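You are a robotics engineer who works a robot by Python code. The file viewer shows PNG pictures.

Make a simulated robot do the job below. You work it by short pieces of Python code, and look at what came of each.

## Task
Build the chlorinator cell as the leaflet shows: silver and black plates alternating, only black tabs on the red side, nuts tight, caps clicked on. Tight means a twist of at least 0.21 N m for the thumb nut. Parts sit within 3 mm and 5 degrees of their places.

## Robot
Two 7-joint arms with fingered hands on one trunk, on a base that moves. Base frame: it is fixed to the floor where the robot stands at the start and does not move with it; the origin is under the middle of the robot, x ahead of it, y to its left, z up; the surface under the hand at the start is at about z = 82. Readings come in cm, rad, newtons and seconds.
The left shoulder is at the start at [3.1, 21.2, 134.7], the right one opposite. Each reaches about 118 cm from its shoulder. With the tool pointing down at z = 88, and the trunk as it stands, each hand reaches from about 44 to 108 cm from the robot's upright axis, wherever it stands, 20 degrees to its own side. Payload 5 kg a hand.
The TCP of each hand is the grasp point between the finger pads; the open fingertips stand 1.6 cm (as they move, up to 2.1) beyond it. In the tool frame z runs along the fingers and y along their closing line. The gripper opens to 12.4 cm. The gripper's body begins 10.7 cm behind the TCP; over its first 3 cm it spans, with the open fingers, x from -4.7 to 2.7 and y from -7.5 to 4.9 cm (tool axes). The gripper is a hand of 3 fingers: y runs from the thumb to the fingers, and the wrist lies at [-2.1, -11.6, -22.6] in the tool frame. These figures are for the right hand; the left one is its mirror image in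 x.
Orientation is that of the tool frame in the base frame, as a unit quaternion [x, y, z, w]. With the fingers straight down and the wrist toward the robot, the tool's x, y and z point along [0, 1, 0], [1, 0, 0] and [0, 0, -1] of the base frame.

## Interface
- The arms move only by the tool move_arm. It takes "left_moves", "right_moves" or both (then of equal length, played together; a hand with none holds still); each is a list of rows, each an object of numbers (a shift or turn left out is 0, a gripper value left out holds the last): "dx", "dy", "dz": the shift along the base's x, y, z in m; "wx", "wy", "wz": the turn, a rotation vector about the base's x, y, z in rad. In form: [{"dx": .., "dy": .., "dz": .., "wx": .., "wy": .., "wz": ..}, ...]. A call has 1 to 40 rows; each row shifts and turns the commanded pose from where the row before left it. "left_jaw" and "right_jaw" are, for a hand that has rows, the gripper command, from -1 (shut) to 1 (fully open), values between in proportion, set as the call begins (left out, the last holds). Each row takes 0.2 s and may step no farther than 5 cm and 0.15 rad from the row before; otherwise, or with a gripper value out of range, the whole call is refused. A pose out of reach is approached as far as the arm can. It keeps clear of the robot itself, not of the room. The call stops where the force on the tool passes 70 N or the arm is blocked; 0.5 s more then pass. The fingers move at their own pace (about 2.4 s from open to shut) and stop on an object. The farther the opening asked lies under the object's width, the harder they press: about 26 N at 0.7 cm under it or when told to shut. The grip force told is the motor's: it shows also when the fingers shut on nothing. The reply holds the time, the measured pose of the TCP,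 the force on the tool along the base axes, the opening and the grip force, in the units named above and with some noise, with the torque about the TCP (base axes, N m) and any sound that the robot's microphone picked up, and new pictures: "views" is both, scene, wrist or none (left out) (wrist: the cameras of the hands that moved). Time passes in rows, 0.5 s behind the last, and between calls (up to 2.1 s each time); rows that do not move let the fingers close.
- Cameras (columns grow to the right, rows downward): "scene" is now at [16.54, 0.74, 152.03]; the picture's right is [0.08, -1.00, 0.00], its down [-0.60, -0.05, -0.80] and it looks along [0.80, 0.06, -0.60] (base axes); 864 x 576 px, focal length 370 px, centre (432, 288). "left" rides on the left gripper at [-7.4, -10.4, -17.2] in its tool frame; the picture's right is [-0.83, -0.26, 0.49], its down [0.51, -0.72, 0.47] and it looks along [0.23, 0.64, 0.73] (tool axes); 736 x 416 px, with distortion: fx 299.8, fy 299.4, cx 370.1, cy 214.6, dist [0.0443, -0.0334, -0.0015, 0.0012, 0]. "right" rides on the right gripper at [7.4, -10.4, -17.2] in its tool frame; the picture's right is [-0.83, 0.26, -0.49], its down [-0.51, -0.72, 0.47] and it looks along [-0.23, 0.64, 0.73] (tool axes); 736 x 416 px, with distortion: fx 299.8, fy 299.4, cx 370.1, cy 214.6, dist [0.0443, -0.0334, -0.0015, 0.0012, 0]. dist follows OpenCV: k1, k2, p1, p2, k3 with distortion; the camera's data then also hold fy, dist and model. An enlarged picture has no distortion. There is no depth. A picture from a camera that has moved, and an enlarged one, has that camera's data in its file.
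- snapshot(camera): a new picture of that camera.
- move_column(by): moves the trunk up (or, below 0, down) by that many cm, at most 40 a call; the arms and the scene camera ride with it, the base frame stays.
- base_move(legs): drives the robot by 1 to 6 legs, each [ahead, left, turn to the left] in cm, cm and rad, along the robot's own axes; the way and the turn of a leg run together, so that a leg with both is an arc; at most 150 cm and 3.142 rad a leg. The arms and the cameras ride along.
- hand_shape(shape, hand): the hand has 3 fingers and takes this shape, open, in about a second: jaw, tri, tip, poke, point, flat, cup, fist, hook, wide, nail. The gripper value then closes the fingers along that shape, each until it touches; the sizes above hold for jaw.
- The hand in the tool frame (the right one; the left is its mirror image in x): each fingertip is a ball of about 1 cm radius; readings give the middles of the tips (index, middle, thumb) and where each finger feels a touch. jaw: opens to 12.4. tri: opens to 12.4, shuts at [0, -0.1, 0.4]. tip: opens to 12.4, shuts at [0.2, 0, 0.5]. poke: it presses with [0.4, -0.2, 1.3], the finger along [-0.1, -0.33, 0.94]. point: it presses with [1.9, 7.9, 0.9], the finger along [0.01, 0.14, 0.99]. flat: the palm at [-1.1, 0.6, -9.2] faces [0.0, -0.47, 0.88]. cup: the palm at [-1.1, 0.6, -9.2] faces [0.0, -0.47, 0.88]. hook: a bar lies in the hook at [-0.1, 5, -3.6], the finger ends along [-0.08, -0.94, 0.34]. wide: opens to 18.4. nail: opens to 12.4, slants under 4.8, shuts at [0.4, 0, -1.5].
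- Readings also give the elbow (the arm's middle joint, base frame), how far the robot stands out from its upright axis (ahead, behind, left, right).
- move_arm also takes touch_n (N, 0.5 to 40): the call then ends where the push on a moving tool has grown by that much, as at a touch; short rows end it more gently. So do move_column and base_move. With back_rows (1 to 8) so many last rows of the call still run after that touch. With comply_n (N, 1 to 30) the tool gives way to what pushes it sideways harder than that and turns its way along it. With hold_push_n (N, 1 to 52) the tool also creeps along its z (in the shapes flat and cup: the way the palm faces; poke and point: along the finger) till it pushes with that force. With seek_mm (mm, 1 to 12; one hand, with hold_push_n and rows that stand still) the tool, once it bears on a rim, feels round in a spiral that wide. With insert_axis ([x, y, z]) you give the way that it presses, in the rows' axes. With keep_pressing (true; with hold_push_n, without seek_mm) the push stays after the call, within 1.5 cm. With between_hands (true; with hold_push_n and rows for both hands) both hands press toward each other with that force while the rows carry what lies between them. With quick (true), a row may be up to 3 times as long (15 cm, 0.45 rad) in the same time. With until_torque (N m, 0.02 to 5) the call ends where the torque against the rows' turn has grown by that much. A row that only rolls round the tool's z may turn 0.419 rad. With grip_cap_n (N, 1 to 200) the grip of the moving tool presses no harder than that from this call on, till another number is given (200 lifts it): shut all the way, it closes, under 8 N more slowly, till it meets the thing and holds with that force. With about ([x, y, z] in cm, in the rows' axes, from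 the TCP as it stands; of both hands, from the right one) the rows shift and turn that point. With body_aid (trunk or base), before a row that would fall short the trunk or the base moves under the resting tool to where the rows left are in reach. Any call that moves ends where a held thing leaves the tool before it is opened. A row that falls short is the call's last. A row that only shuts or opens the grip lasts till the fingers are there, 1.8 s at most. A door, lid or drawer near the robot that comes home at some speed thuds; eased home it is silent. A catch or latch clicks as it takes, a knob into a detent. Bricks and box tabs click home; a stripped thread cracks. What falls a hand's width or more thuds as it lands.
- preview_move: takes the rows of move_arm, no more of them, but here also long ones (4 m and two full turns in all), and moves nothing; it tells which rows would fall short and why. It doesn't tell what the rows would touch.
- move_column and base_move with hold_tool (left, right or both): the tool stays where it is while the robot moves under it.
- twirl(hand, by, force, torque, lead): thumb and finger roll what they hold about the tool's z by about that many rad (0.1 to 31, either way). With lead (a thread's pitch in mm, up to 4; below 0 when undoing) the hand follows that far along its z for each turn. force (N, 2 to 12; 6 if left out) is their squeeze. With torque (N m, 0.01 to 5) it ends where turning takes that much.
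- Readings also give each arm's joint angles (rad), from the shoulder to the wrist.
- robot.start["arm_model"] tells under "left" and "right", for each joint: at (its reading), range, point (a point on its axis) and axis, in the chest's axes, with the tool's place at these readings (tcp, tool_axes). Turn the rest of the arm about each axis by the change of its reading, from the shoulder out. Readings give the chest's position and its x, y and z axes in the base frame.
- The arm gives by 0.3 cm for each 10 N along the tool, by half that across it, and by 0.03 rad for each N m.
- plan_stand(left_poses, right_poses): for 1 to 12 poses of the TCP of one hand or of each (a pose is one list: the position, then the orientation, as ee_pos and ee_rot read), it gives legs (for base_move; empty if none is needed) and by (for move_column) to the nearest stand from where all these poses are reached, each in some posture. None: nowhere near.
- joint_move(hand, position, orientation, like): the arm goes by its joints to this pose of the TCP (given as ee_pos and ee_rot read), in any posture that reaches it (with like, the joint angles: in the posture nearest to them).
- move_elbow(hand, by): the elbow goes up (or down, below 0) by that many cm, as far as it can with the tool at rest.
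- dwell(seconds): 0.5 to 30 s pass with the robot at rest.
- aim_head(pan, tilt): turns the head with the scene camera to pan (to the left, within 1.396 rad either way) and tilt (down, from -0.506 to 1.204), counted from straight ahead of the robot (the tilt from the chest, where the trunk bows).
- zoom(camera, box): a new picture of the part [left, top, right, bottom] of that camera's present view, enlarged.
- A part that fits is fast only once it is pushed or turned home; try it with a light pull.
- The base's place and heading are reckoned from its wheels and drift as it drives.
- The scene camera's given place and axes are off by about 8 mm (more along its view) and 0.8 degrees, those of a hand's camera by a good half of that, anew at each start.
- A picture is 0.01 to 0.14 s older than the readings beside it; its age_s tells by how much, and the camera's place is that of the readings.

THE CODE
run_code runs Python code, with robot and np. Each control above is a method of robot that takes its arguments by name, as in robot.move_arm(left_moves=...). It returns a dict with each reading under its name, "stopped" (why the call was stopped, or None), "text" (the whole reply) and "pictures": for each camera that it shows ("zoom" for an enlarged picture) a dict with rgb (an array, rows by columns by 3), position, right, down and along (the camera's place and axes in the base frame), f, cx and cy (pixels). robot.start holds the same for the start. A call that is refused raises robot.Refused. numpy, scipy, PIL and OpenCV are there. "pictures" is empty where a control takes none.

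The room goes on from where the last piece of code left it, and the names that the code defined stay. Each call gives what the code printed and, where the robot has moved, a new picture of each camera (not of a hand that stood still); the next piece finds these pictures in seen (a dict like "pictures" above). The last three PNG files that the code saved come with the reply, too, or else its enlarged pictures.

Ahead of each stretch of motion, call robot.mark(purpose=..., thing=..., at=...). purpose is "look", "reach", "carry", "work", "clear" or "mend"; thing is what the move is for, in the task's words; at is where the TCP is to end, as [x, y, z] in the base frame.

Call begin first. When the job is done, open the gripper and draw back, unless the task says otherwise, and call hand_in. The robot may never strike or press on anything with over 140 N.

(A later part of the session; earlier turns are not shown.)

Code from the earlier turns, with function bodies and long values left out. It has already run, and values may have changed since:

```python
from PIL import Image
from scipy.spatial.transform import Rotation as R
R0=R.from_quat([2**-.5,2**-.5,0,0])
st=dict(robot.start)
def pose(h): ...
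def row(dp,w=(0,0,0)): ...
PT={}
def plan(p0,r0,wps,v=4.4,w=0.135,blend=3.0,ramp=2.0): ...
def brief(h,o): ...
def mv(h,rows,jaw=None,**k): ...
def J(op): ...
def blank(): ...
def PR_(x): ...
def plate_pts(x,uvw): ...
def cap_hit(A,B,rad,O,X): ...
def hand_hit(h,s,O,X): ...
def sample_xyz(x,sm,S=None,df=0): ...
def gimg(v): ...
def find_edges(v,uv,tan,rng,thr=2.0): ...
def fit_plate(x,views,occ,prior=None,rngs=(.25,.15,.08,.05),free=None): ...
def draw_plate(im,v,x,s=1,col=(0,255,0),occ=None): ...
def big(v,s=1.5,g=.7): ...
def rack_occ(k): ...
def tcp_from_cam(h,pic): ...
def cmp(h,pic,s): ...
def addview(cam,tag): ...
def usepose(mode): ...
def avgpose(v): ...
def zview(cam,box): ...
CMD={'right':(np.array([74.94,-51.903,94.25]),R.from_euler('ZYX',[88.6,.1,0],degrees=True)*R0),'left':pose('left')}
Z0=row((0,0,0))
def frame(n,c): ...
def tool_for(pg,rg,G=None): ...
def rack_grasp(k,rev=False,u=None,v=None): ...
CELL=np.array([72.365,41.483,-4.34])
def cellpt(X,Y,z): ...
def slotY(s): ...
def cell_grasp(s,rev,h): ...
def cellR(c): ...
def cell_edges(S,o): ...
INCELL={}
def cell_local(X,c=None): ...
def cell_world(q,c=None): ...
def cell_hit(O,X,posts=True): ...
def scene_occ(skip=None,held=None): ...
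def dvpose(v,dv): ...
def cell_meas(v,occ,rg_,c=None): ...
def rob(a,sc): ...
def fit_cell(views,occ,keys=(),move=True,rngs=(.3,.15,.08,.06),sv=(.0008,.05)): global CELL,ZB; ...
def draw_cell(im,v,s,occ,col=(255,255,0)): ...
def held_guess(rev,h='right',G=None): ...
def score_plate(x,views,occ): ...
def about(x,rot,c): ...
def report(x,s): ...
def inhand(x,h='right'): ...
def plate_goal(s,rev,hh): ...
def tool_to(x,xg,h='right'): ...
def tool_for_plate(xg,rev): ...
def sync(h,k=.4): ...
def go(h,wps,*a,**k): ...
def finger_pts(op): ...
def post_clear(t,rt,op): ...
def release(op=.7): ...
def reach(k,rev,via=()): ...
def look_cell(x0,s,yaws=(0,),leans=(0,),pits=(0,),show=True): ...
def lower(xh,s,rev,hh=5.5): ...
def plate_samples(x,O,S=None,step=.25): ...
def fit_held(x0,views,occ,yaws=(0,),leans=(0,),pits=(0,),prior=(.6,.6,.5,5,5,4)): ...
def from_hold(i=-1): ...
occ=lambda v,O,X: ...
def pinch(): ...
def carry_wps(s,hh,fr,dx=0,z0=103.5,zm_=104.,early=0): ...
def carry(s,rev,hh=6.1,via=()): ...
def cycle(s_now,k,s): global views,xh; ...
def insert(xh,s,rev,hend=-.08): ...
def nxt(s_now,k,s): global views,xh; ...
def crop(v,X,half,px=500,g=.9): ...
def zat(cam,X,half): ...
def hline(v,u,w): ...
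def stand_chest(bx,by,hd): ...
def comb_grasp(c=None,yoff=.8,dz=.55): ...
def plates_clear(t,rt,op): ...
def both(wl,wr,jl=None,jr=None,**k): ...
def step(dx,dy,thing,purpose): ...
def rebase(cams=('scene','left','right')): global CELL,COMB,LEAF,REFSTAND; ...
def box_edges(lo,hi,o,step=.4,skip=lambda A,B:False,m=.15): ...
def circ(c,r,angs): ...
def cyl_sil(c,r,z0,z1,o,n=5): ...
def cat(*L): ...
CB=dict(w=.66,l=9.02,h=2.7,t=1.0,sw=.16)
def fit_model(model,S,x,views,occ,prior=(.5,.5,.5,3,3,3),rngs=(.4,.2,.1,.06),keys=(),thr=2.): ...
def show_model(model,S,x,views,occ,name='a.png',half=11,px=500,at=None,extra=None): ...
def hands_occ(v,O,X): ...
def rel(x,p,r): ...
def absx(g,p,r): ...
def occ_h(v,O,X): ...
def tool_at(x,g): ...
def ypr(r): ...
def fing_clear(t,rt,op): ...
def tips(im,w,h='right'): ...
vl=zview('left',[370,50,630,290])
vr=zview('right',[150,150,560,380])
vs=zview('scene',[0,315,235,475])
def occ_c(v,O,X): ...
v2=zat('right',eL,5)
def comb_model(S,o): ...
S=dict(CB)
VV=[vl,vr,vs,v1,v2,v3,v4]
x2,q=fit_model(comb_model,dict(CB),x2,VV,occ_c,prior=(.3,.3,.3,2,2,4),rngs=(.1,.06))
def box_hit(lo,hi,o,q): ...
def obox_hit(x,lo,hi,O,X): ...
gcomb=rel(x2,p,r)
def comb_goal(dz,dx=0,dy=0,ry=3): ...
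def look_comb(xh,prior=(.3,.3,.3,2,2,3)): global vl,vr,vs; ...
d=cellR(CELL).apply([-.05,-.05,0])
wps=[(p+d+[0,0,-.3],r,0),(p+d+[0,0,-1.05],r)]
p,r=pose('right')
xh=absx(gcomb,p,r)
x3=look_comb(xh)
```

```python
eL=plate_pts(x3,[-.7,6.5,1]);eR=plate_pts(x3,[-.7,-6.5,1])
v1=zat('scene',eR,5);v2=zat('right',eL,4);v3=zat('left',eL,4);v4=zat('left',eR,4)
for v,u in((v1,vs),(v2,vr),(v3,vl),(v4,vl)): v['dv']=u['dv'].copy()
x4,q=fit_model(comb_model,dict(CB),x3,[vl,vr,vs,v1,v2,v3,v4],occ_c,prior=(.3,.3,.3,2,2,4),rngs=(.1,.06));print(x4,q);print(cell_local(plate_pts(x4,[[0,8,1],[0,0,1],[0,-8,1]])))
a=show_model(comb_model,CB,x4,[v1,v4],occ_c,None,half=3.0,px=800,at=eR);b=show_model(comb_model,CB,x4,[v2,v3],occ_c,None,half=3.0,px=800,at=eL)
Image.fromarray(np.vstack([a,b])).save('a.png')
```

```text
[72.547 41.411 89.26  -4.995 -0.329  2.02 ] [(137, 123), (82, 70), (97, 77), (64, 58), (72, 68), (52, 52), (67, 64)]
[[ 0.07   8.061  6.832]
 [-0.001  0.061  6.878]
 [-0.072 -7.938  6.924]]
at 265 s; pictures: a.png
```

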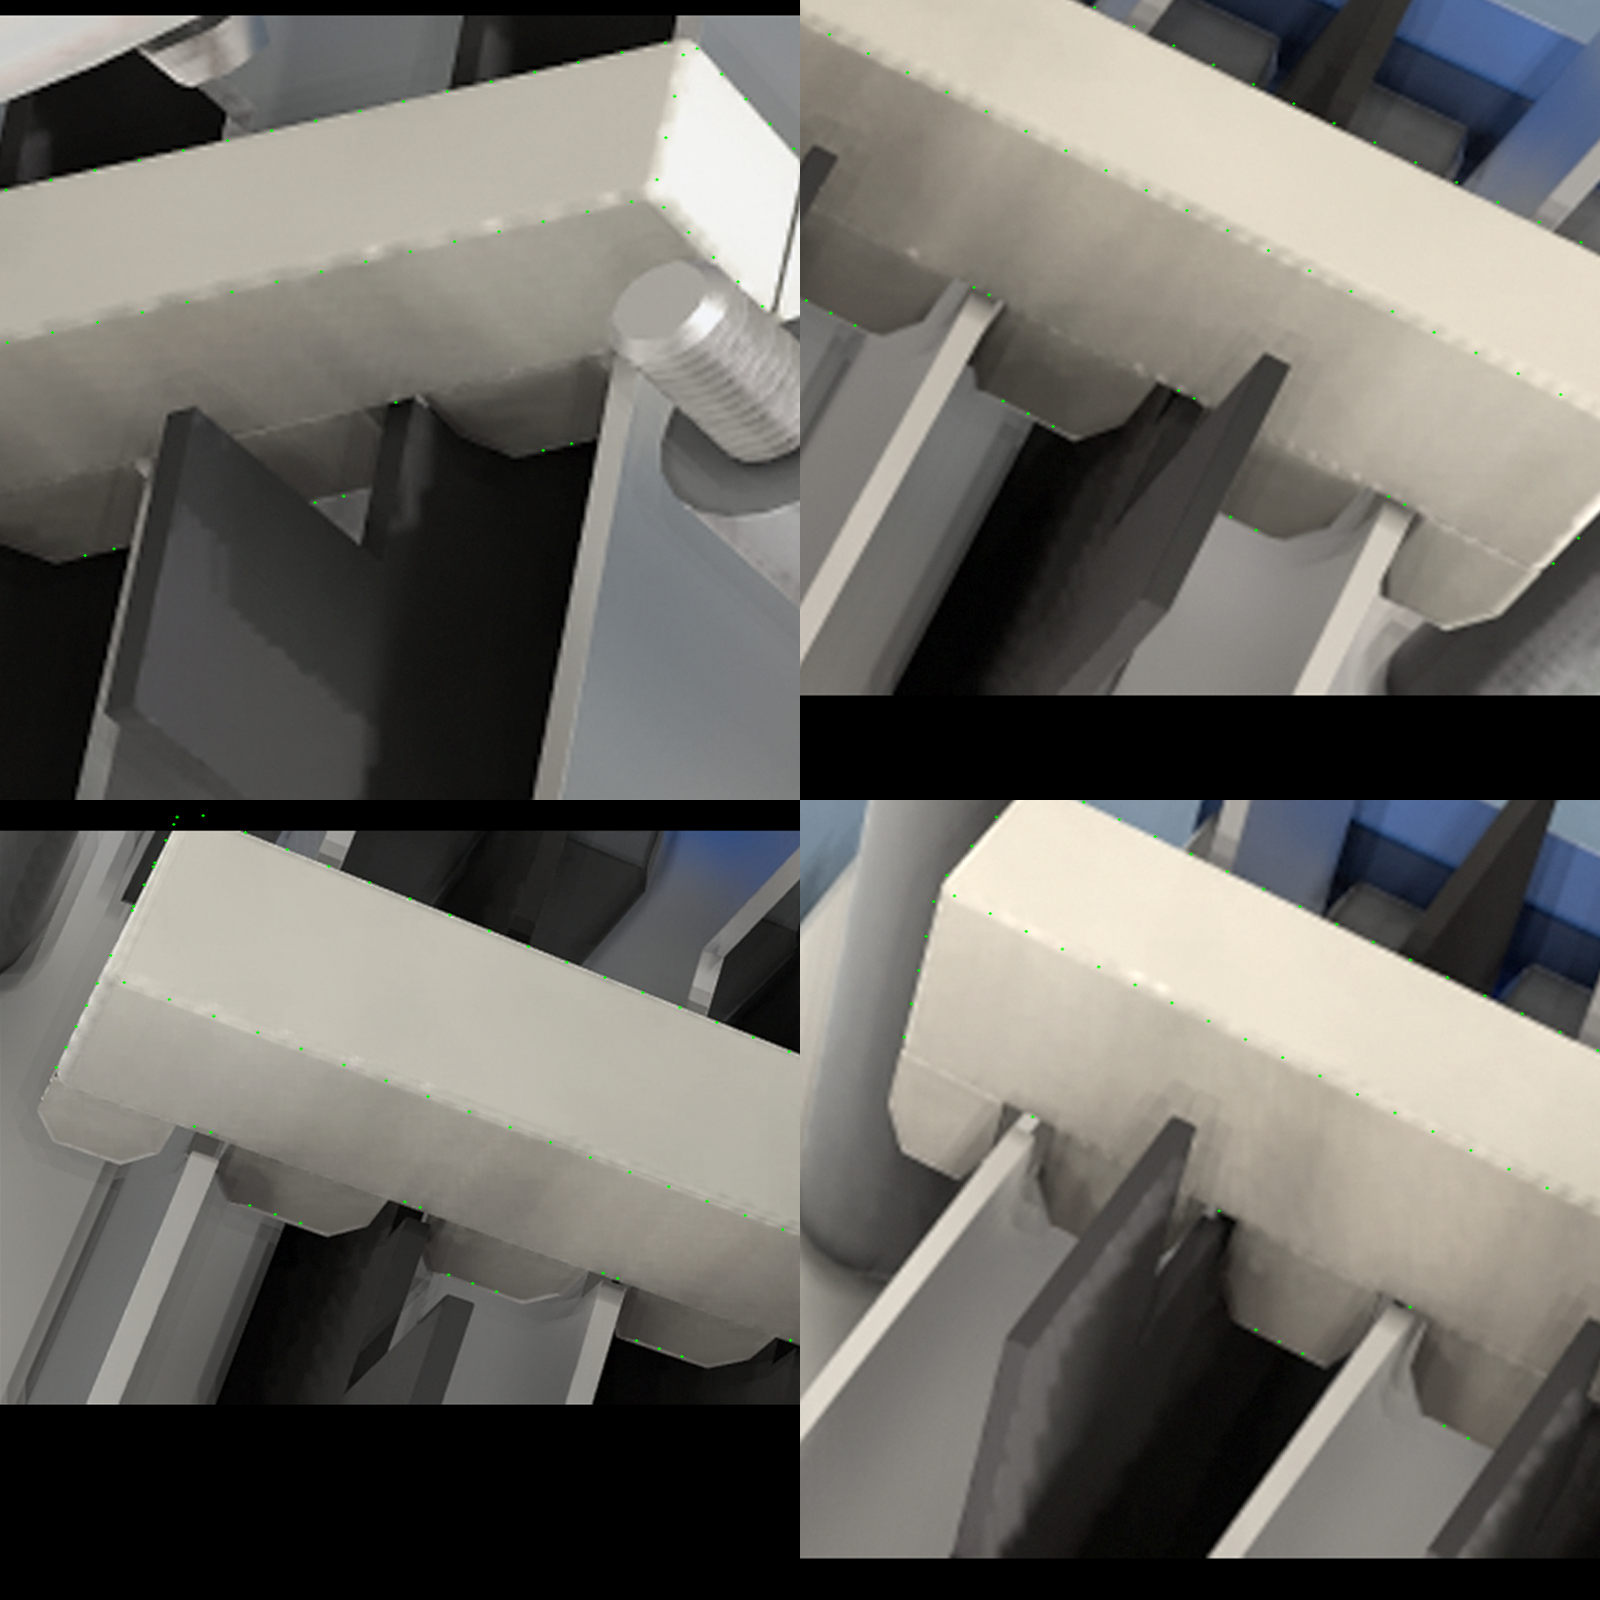

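```python
p,r=CMD['right'];print(p,pose('right')[0]);c=cell_world([0,3.5,7]);Rz=R.from_euler('z',.7,degrees=True)
p1=c+Rz.apply(p-c);r1=Rz*r
wps=[(p1+[0,0,.02],r1,0),(p1+[0,0,-.45],r1)]
robot.mark(purpose='work',thing='comb',at=wps[-1][0].tolist())
o=go('right',wps,v=.12,w=.005,touch_n=5,ramp=0)
print(st.get('right_touch'))
x3=look_comb(x4-[0,0,.15,0,0,0])
```

```text
[72.61 41.62 91.81] [72.61 41.62 91.81]
t 266.9 right [72.64 41.66 91.55] ypr [-13.17   0.1   -1.97] F [0.3, 0.2, 2.8] T [0.04, -0.05, 0.01] open 1.03 grip 25.8 q [1.442, 0.091, -1.548, 1.463, 0.614, -1.782, 1.895] elbow [64.73, -0.86, 117.73] right joints allow a turn about the tool's z of: [1.396, -4.363]
   err [-0.009  0.043  0.19 ] [-0.017 -0.156 -0.375]
[[0.42, 0.7, 0.61], None, [0.41, -0.78, 0.34]]
[[(355, 0.017)], [(196, 0.014)], [(248, 0.007)]]
[72.547 41.411 89.11  -4.995 -0.329  2.02 ] [72.598 41.378 89.027 -4.859 -0.268  1.935] [(130, 116), (77, 69), (88, 77)] -0.3731722726544664
[[ 0.102  8.032  6.608]
 [ 0.05   0.032  6.645]
 [-0.002 -7.968  6.683]]
at 267 s; pictures: scene, a.png
```

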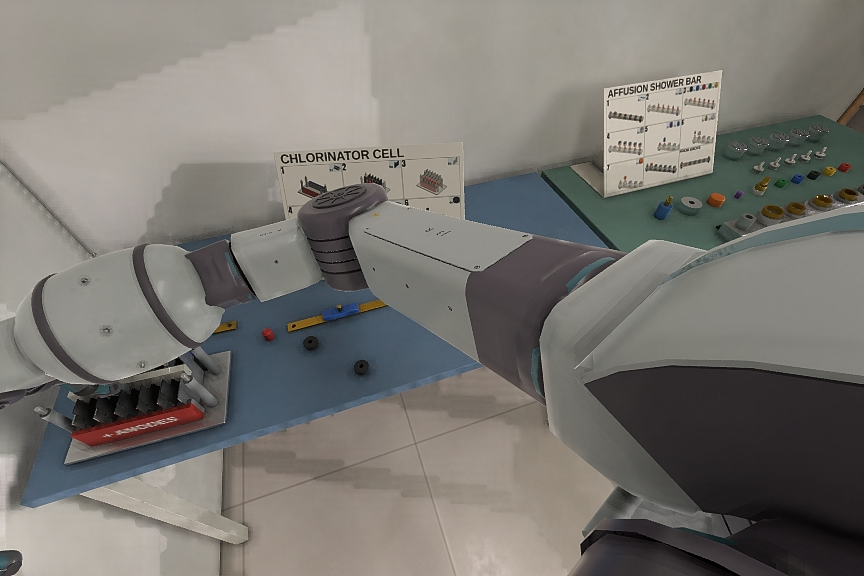

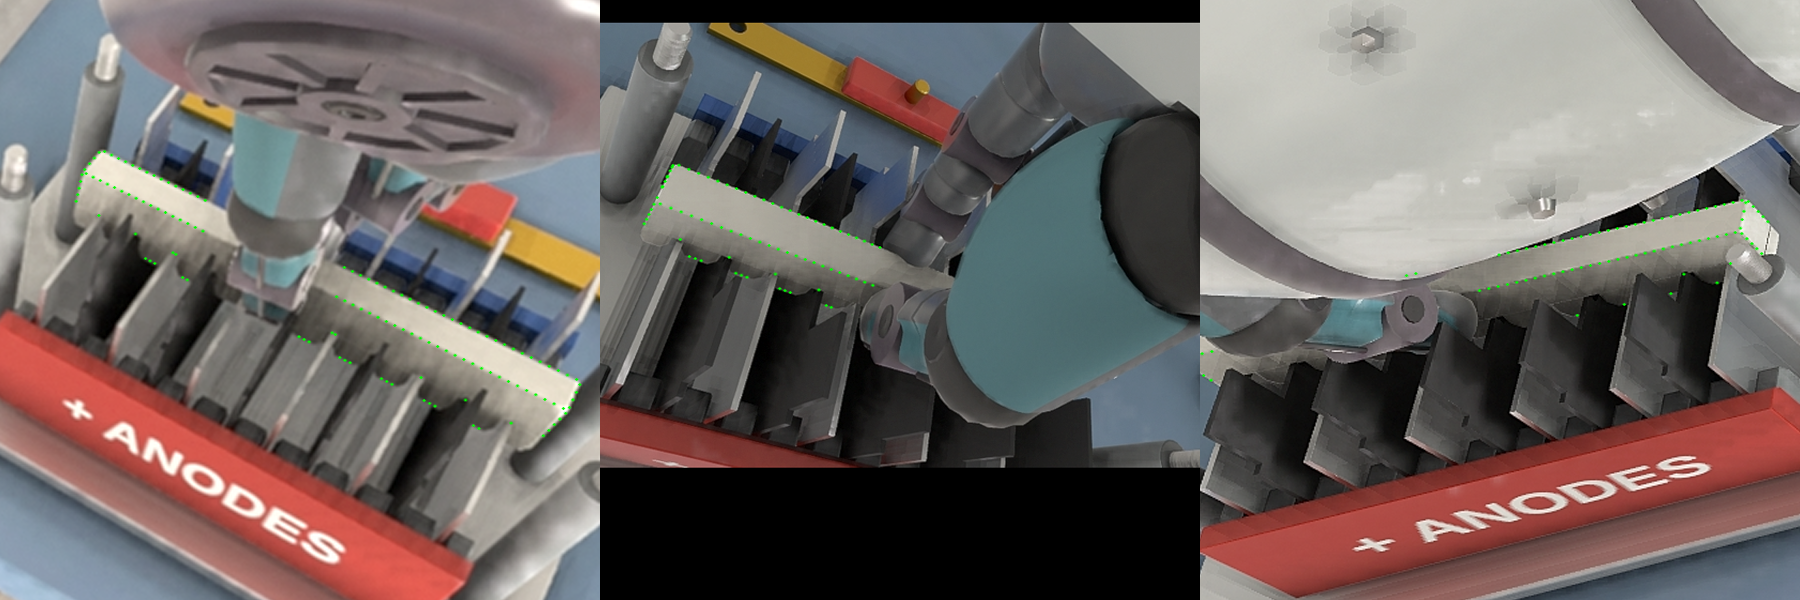

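```python
BS=dict(l=12.0,w=1.0,t=.4,hy=10.6,hr=.5,bl=4.0,bw=1.0,bh=1.8,sr=.4,sh=3.0)
def bar_model(S,o):
    A=box_edges((-S['w'],-S['l'],0),(S['w'],S['l'],S['t']),o,step=.4,skip=lambda A,B:(A[2]==B[2]==0 and (np.sign(A[0])!=np.sign(o[0]) if A[0]==B[0] else False)))
    k=[i for i,a in enumerate(A[0]) if abs(a[1])>4.6 or (a[2]==0 and a[0]*o[0]>0)];A=([A[0][i] for i in k],[A[1][i] for i in k])
    B=box_edges((-S['bw'],-S['bl'],S['t']),(S['bw'],S['bl'],S['bh']),o,step=.4,m=.35)
    an=np.linspace(0,2*np.pi,20,endpoint=False)
    return cat(A,B,circ([0,S['hy'],S['t']],S['hr'],an),circ([0,-S['hy'],S['t']],S['hr'],an),circ([0,0,S['sh']],S['sr']-.05,an[::2]),cyl_sil([0,0],S['sr'],S['bh']+.2,S['sh']-.2,o,4))
def bar_from(a,b):
    d=PT[a]-PT[b];return np.r_[((PT[a]+PT[b])/2)[:2],82.31,np.degrees(np.arctan2(-d[0],d[1])),0,0]
xR=bar_from('bR1','bR2');xB=bar_from('bB1','bB2');print(xR,xB)
XCOMB=x3.copy()
def occ_all(v,O,X): return scene_occ()(v,O,X)|obox_hit(XCOMB,(-.8,-9.2,-.1),(.8,9.2,2.85),O,X)
b1=zview('right',[240,115,420,235]);b2=zview('left',[430,100,610,210]);b3=zview('scene',[270,285,410,345]);b4=zview('left',[620,200,736,310])
S=dict(BS);xR,q=fit_model(bar_model,S,xR,[b1,b2],occ_all,prior=(.3,.3,.03,2,.05,.05),rngs=(.3,.15,.08,.06),keys=('l','w','t','hr','bl','bw','bh','sh'));print(xR,q,S)
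S2=dict(S);xB,q=fit_model(bar_model,S2,xB,[b3,b4],occ_all,prior=(.3,.3,.03,2,.05,.05),rngs=(.3,.15,.08,.06));print(xB,q,S2)
a=show_model(bar_model,S,xR,[b1,b2],occ_all,None,half=13,px=800);b=show_model(bar_model,S2,xB,[b3,b4],occ_all,None,half=13,px=800)
Image.fromarray(np.vstack([a[100:700],b[100:700]])).save('a.png')
```

```text
[87.545 38.743 82.31  -4.506  0.     0.   ] [81.367  4.161 82.31  -0.959  0.     0.   ]
Traceback (most recent call last):
  File "code109", line 14, in <module>
    S=dict(BS);xR,q=fit_model(bar_model,S,xR,[b1,b2],occ_all,prior=(.3,.3,.03,2,.05,.05),rngs=(.3,.15,.08,.06),keys=('l','w','t','hr','bl','bw','bh','sh'));print(xR,q,S)
                    ~~~~~~~~~^^^^^^^^^^^^^^^^^^^^^^^^^^^^^^^^^^^^^^^^^^^^^^^^^^^^^^^^^^^^^^^^^^^^^^^^^^^^^^^^^^^^^^^^^^^^^^^^^^^^^^^^^^^^^^^^^^^^^^^^^^^^^^
  File "code84", line 66, in fit_model
    Q={};y=least_squares(f,np.r_[x,[S[k] for k in keys]],x_scale='jac',max_nfev=15).x;x=y[:6];rr=f(y,True);S.update(zip(keys,map(float,y[6:])))
           ~~~~~~~~~~~~~^^^^^^^^^^^^^^^^^^^^^^^^^^^^^^^^^^^^^^^^^^^^^^^^^^^^^^^^^^^
  File "code84", line 63, in f
    if keys or id(v) not in Q: Q[id(v)]=model(S1,o)[0][ok]
                                        ~~~~~~~~~~~~~~^^^^
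IndexError: boolean index did not match indexed array along axis 0; size of axis is 280 but size of corresponding boolean axis is 288
at 267 s; pictures: 697_zoom.png, 698_zoom.png, 699_zoom.png
```

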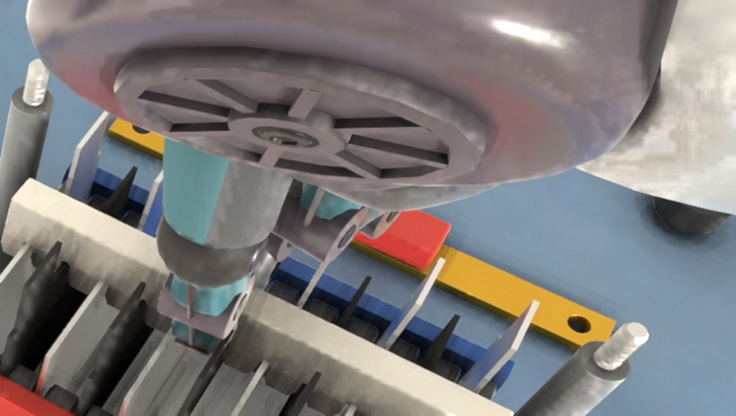

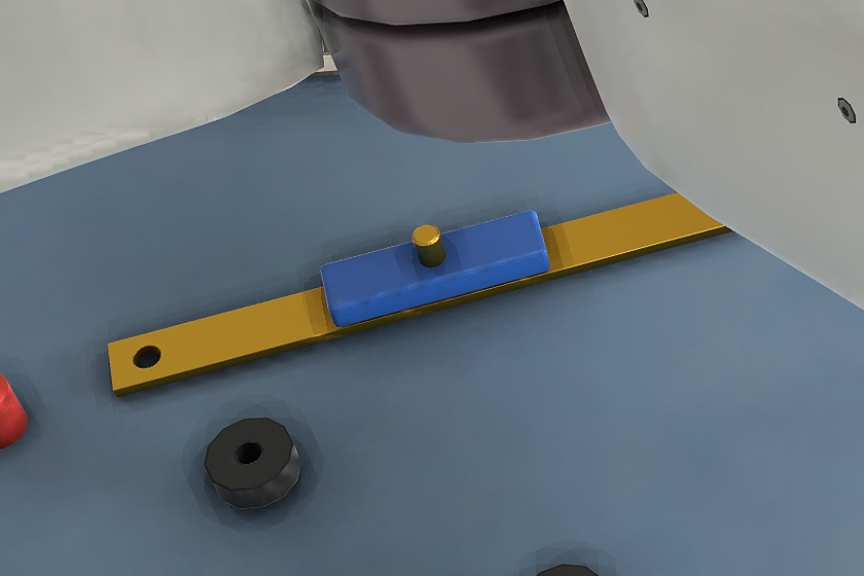

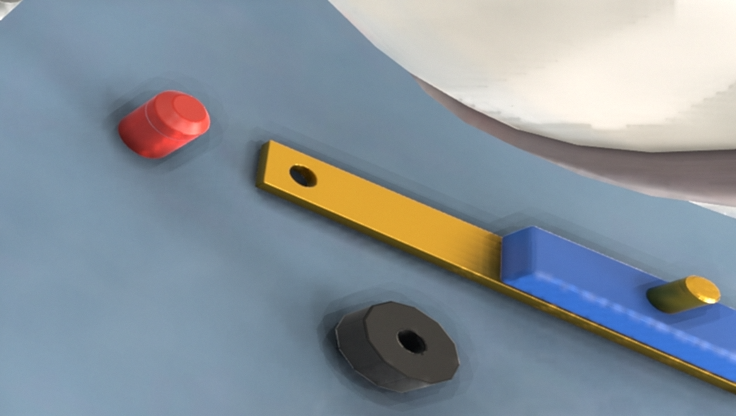

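```python
def seg(A,B,n):
    A=np.array(A,float);B=np.array(B,float);t=(B-A)/np.linalg.norm(B-A);return [A+(B-A)*f for f in np.linspace(0,1,n)],[t]*n
def bar_model(S,o):
    sx=np.sign(o[0]);L=[];w,l,t,bw,bl,bh=[S[k] for k in('w','l','t','bw','bl','bh')]
    for sy in(-1,1):
        for x in(-w,w): L.append(seg([x,sy*(5.6 if x*sx<0 else 4.4),t],[x,sy*(l-.2),t],16))
        L.append(seg([-w+.2,sy*l,t],[w-.2,sy*l,t],5))
        L.append(seg([-bw+.3,sy*bl,bh],[bw-.3,sy*bl,bh],4))
        L.append(circ([0,sy*S['hy'],t],S['hr'],np.linspace(0,2*np.pi,20,endpoint=False)))
        if o[1]*sy>4: L.append(seg([-bw+.3,sy*bl,t],[bw-.3,sy*bl,t],4))
        else: L.append(seg([sx*bw,sy*bl,t+.3],[sx*bw,sy*bl,bh-.3],3))
    L.append(seg([sx*w,-l+.2,0],[sx*w,l-.2,0],40));L.append(seg([-sx*bw,-bl+.3,bh],[-sx*bw,bl-.3,bh],16));L.append(seg([sx*bw,-bl+.3,t],[sx*bw,bl-.3,t],12))
    return cat(*L,circ([0,0,S['sh']],S['sr']-.05,np.linspace(0,2*np.pi,10,endpoint=False)),cyl_sil([0,0],S['sr'],bh+.2,S['sh']-.2,o,4))
BS=dict(l=11.8,w=1.0,t=.4,hy=10.6,hr=.47,bl=3.8,bw=1.0,bh=1.6,sr=.4,sh=3.0)
S=dict(BS);xB,q=fit_model(bar_model,S,xB,[b3,b4],occ_all,prior=(.3,.3,.03,2,.05,.05),rngs=(.4,.25,.15,.08,.06),keys=('l','w','t','hr','bl','bw','bh','sh'));print(xB,q,S)
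S2=dict(S);xR,q=fit_model(bar_model,S2,xR,[b1,b2],occ_all,prior=(.3,.3,.03,2,.05,.05),rngs=(.3,.15,.08,.06));print(xR,q)
a=show_model(bar_model,S,xR,[b1,b2],occ_all,None,half=13,px=900);b=show_model(bar_model,S2,xB,[b3,b4],occ_all,None,half=13,px=900)
Image.fromarray(np.vstack([a[150:750],b[150:750]])).save('a.png')
```

```text
[81.594  4.132 82.296 -1.119  0.008  0.   ] [(134, 115), (72, 48)] {'l': 11.759448623708638, 'w': 1.0294188370771713, 't': 0.17733978108783283, 'hy': 10.6, 'hr': 0.4386564583419621, 'bl': 4.020182121244675, 'bw': 1.0307203995601106, 'bh': 1.4303162455544964, 'sr': 0.4, 'sh': 2.8837105799586578}
[87.73  38.746 82.316 -3.744 -0.002 -0.008] [(90, 40), (71, 32)]
at 267 s; pictures: a.png
```

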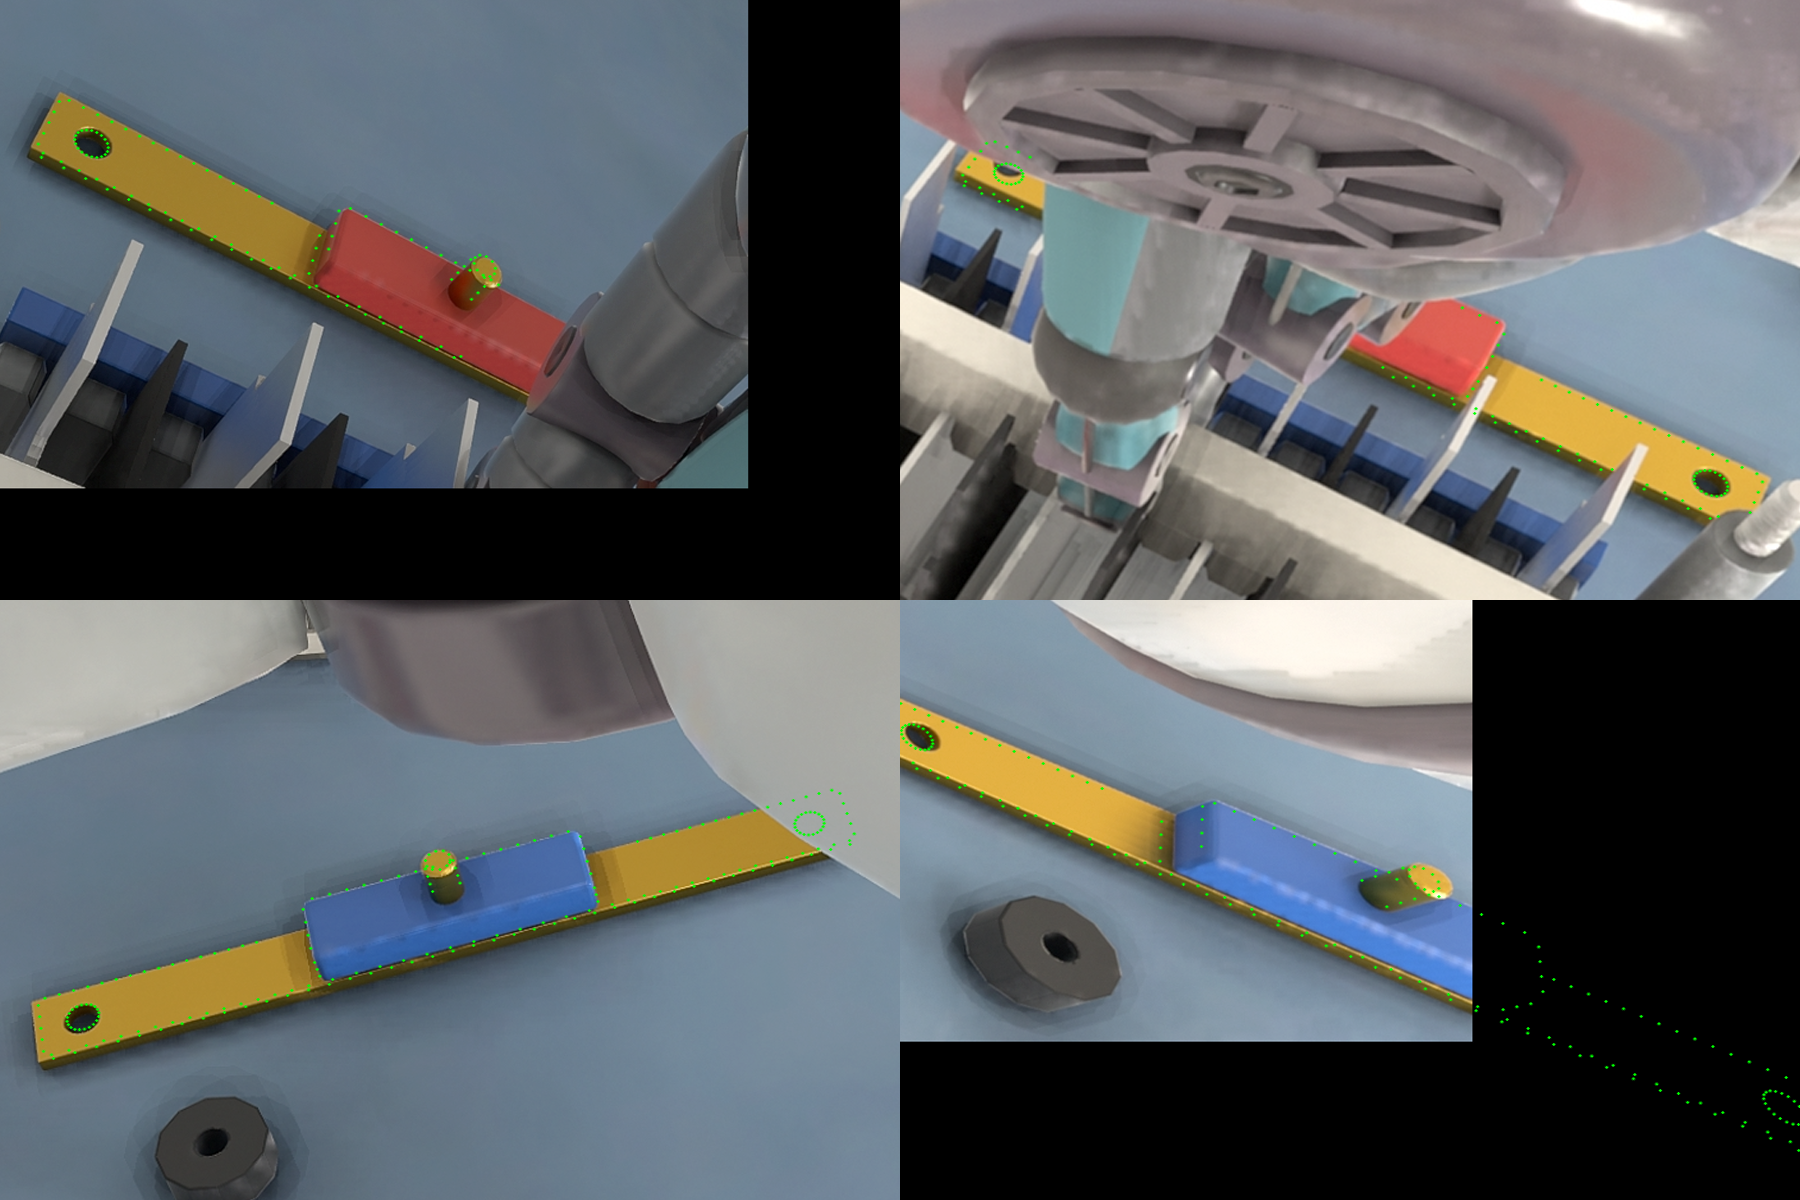

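```python
xR=bar_from('bR1','bR2');xB=bar_from('bB1','bB2');xR[2]=xB[2]=82.25
for v,u in((b1,vr),(b2,vl),(b3,vs),(b4,vl)): v['dv']=u['dv'].copy()
BS=dict(l=11.85,w=1.08,t=.46,hy=10.6,hr=.47,bl=3.95,bw=1.0,bh=1.7,sr=.4,sh=3.1)
S=dict(BS);xB,q=fit_model(bar_model,S,xB,[b3,b4],occ_all,prior=(.1,.1,.1,.5,.05,.05),rngs=(.12,.1,.08,.06),keys=('l','w','t','hr','bl','bw','bh','sh'));print(xB,q,S)
S2=dict(S);xR,q=fit_model(bar_model,S2,xR,[b1,b2],occ_all,prior=(.1,.1,.1,.5,.05,.05),rngs=(.12,.1,.08,.06),keys=('l','w','t','hr','bl','bw','bh','sh'));print(xR,q,S2)
a=show_model(bar_model,S2,xR,[b1],occ_all,None,half=8,px=900,at=plate_pts(xR,[0,5,.5]));b=show_model(bar_model,S,xB,[b3,b4],occ_all,None,half=8.5,px=900,at=plate_pts(xB,[0,4.5,.5]))
Image.fromarray(np.vstack([np.hstack([a,show_model(bar_model,S2,xR,[b2],occ_all,None,half=8,px=900,at=plate_pts(xR,[0,-6,.5]))])[150:750],b[150:750]])).save('a.png')
```

```text
[81.392  4.125 82.269 -1.081  0.006 -0.003] [(173, 162), (123, 105)] {'l': 11.90242249167217, 'w': 1.097665763709202, 't': 0.43125075758916004, 'hy': 10.6, 'hr': 0.4723514384440501, 'bl': 4.004730165959002, 'bw': 0.9586714761294975, 'bh': 1.742367799980003, 'sr': 0.4, 'sh': 3.1455512939077073}
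[87.642 38.721 82.206 -4.606  0.011 -0.   ] [(114, 105), (106, 100)] {'l': 11.882341207049542, 'w': 1.1017152887729424, 't': 0.4263902894788603, 'hy': 10.6, 'hr': 0.4595321028731025, 'bl': 3.9813466289244572, 'bw': 0.9331615804747763, 'bh': 1.779176510568412, 'sr': 0.4, 'sh': 2.990208309973508}
at 267 s; pictures: a.png
```

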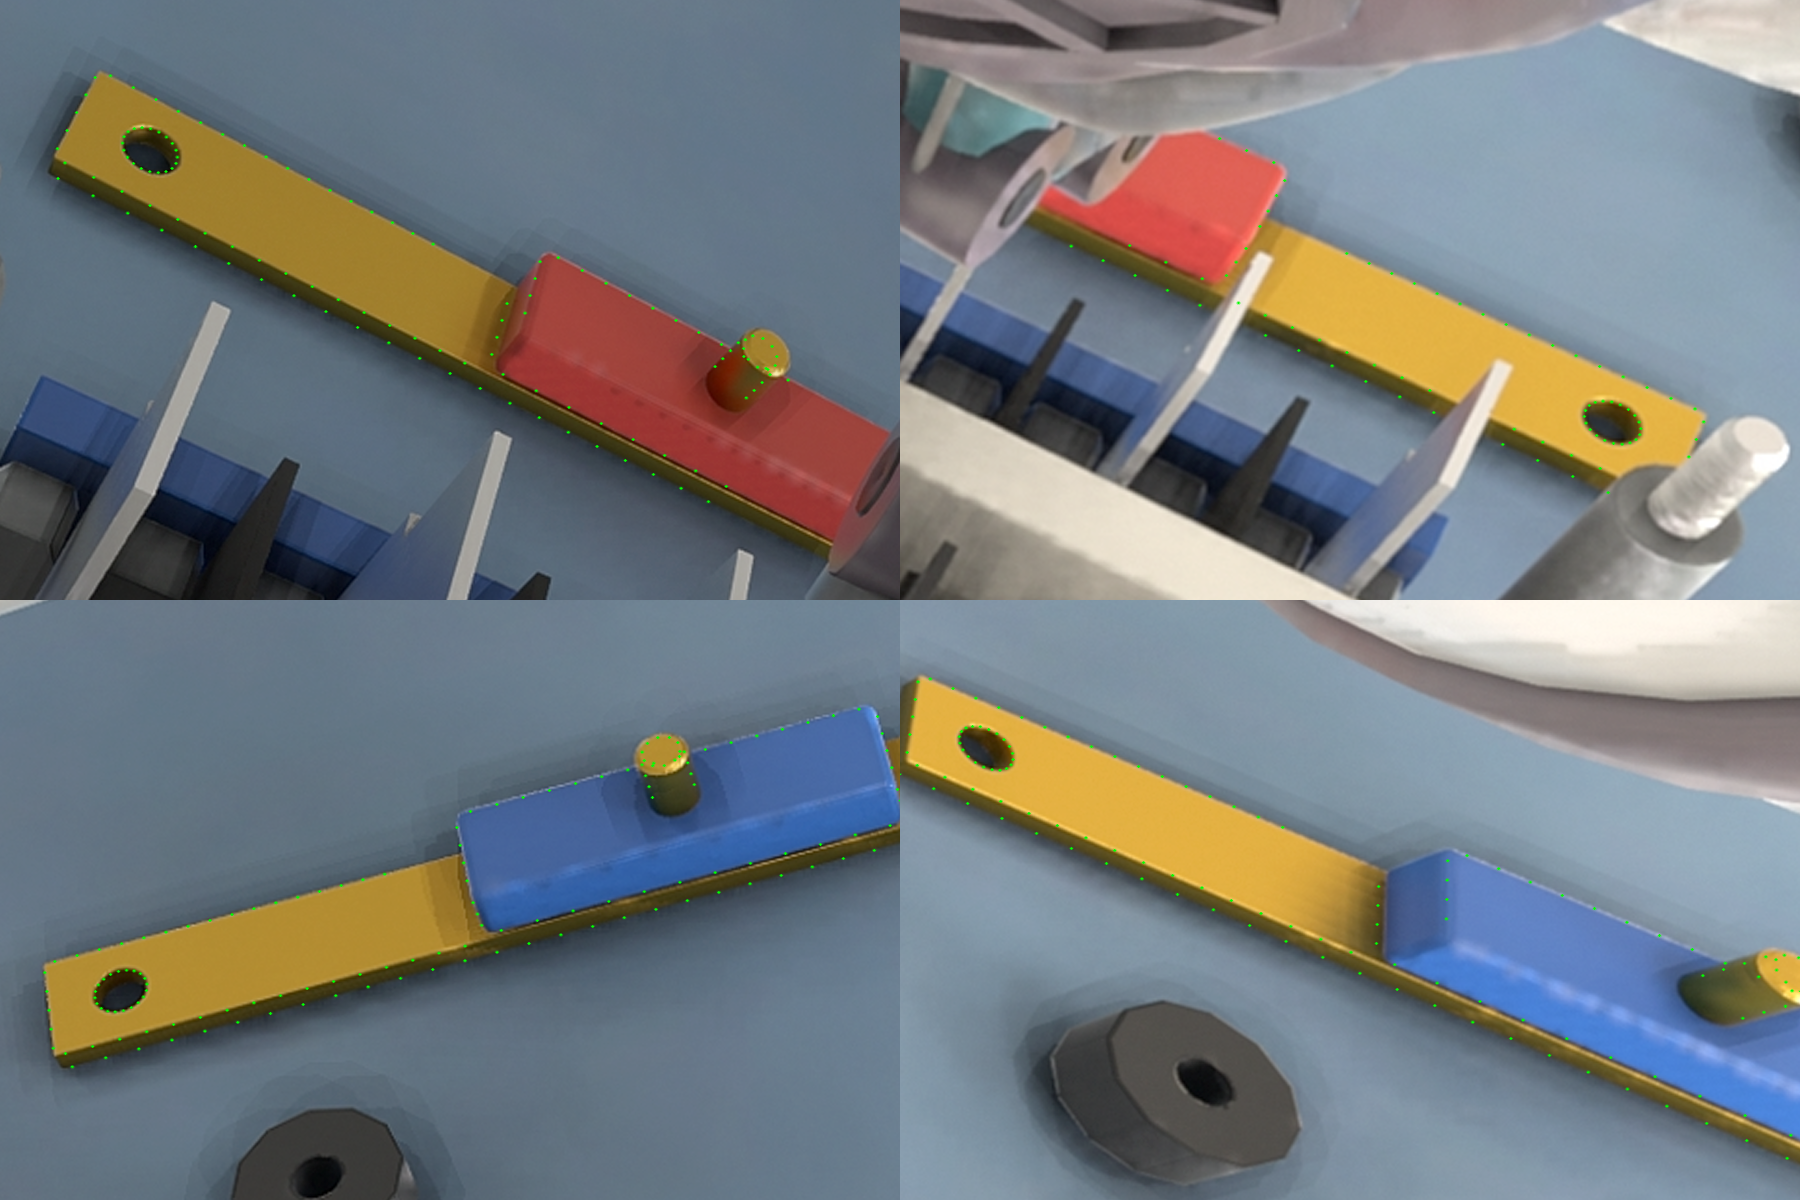

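```python
BS=dict(l=11.9,w=1.1,t=.41,hy=10.6,hr=.47,bl=4.0,bw=.96,bh=1.77,sr=.4,sh=3.15)
xR[2]=82.27;xB[2]=82.28
def bar_grasp(x,up=0,hc=1.25):
    rt=R.from_euler('ZYX',[x[3]-7.5,-2.5,0],degrees=True)*R0
    return plate_pts(x,[0,0,hc+up])-rt.apply([.3,-.1,.4]),rt
p,r=CMD['right'];tg,rg=bar_grasp(xR)
_=go('right',[(p+[0,0,4.2],r,1),(np.r_[tg[:2]+[-1,.2],96],rg,3),(tg+[0,0,4],rg),(tg,rg)],dry=True)
p=pose('right')[0]
robot.mark(purpose='clear',thing='comb',at=(p+[0,0,3.6]).tolist())
d0=(p+[0,0,.05])-CMD['right'][0]
o=mv('right',[row(d0,[0,0,0]),Z0]+plan(p,r,[(p+[0,0,3.6],r)],v=1.5),J(1.8));CMD['right']=(p+[0,0,3.65],r)
XCOMB=look_comb(x3)
```

```text
9 every row is in reach
right fingertips at the last pose, as now bent (base frame): [[89.1, 38.7, 83.5], [86.8, 37.4, 91.0], [86.3, 39.1, 83.6]]
t 268.9 right [72.55 41.78 95.15] ypr [-13.17   0.1   -1.97] F [-0.2, -0.3, 0.6] T [0.02, -0.01, -0.04] open 1.76 grip 0.0 q [1.47, 0.094, -1.51, 1.496, 0.635, -1.833, 1.878] elbow [65.49, -1.01, 119.1] right joints allow a turn about the tool's z of: [1.222, -4.363]
[[(355, 0.017)], [(195, 0.017)], [(271, 0.007)]]
[72.598 41.378 89.027 -4.859 -0.268  1.935] [72.625 41.319 88.857 -4.962 -0.283 -1.88 ] [(152, 136), (88, 79), (94, 89)] -0.47625497400241557
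[[ 0.082  7.975  6.436]
 [ 0.016 -0.024  6.475]
 [-0.051 -8.024  6.515]]
at 269 s; pictures: scene, right, a.png
```

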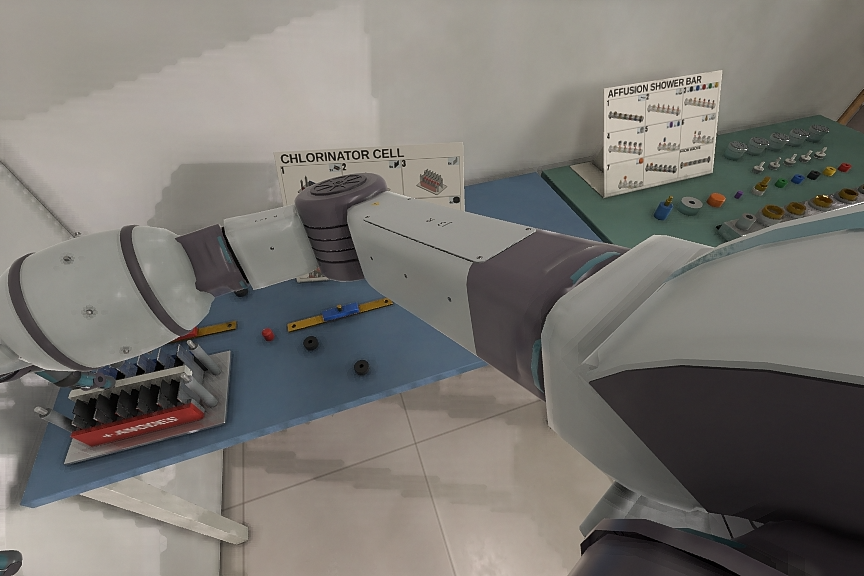

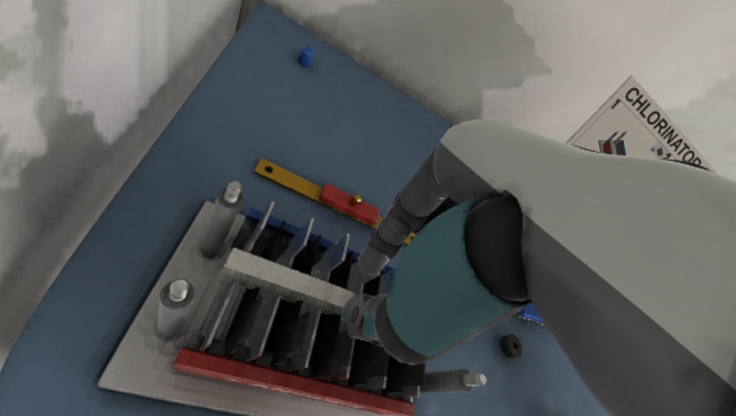

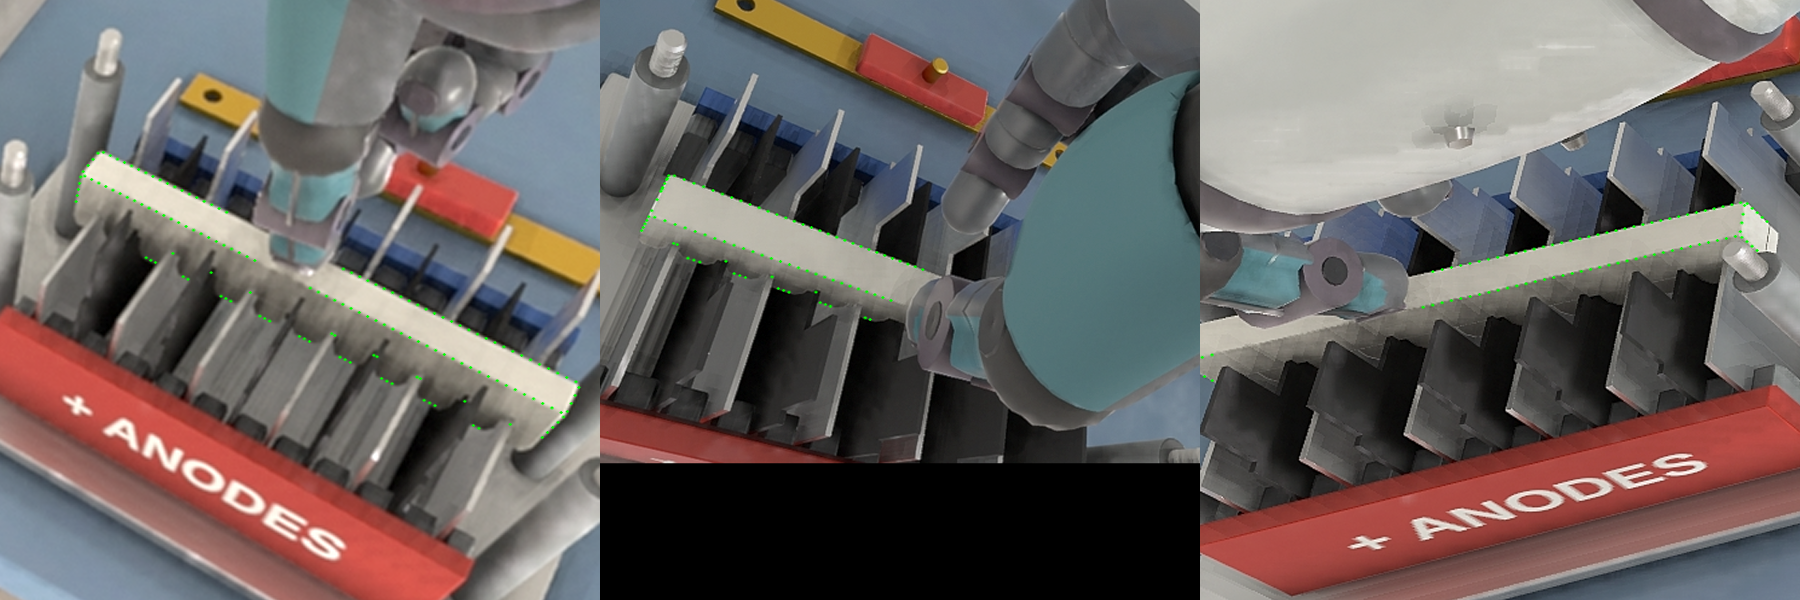

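```python
p,r=CMD['right']
wps=[(p+[3,-.5,1.5],r,2),(np.r_[tg[:2]+[-1,.2],96],rg,4),(tg+[0,0,3.3],rg)]
robot.mark(purpose='reach',thing='red bar',at=tg.tolist())
o=go('right',wps,jaw=J(3.7),v=3.6)
b1=zview('right',[170,180,470,350]);b2=zview('left',[430,100,610,210]);b2['dv']=vl['dv'].copy()
xR2,q=fit_model(bar_model,dict(BS),xR,[b1,b2],occ_all,prior=(.2,.2,.1,.5,.05,.05),rngs=(.15,.1,.08,.06));print(xR,xR2,q)
xR3,q=fit_model(bar_model,dict(BS),xR,[b1],occ_all,prior=(.3,.3,.02,.5,.05,.05),rngs=(.2,.1,.08,.06));print(xR3,q,st['right_fingertips'])
show_model(bar_model,BS,xR2,[b1,b2],occ_all,'a.png',half=13,px=800);
```

```text
t 271.2 right [87.63 38.41 87.32] ypr [-12.34  -2.52   0.03] F [0.2, 0.2, -0.3] T [0.02, -0.02, -0.02] open 3.49 grip 0.1 q [1.442, 0.145, -1.559, 1.201, 0.552, -1.491, 1.737] elbow [65.49, -3.8, 117.8] right joints allow a turn about the tool's z of: [1.047, -2.618]
   err [-0.03  -0.     0.096] [ 0.023 -0.029 -0.234]
[87.642 38.721 82.27  -4.606  0.011 -0.   ] [87.65  38.729 82.287 -4.682  0.014 -0.015] [(72, 36), (175, 167)]
[87.518 38.772 82.265 -4.545  0.005  0.005] [(107, 92)] [[0.12, 2.85, 0.5], [-1.14, -0.33, -5.63], [-0.03, -2.93, 0.3]]
at 271 s; pictures: scene, right, a.png
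```

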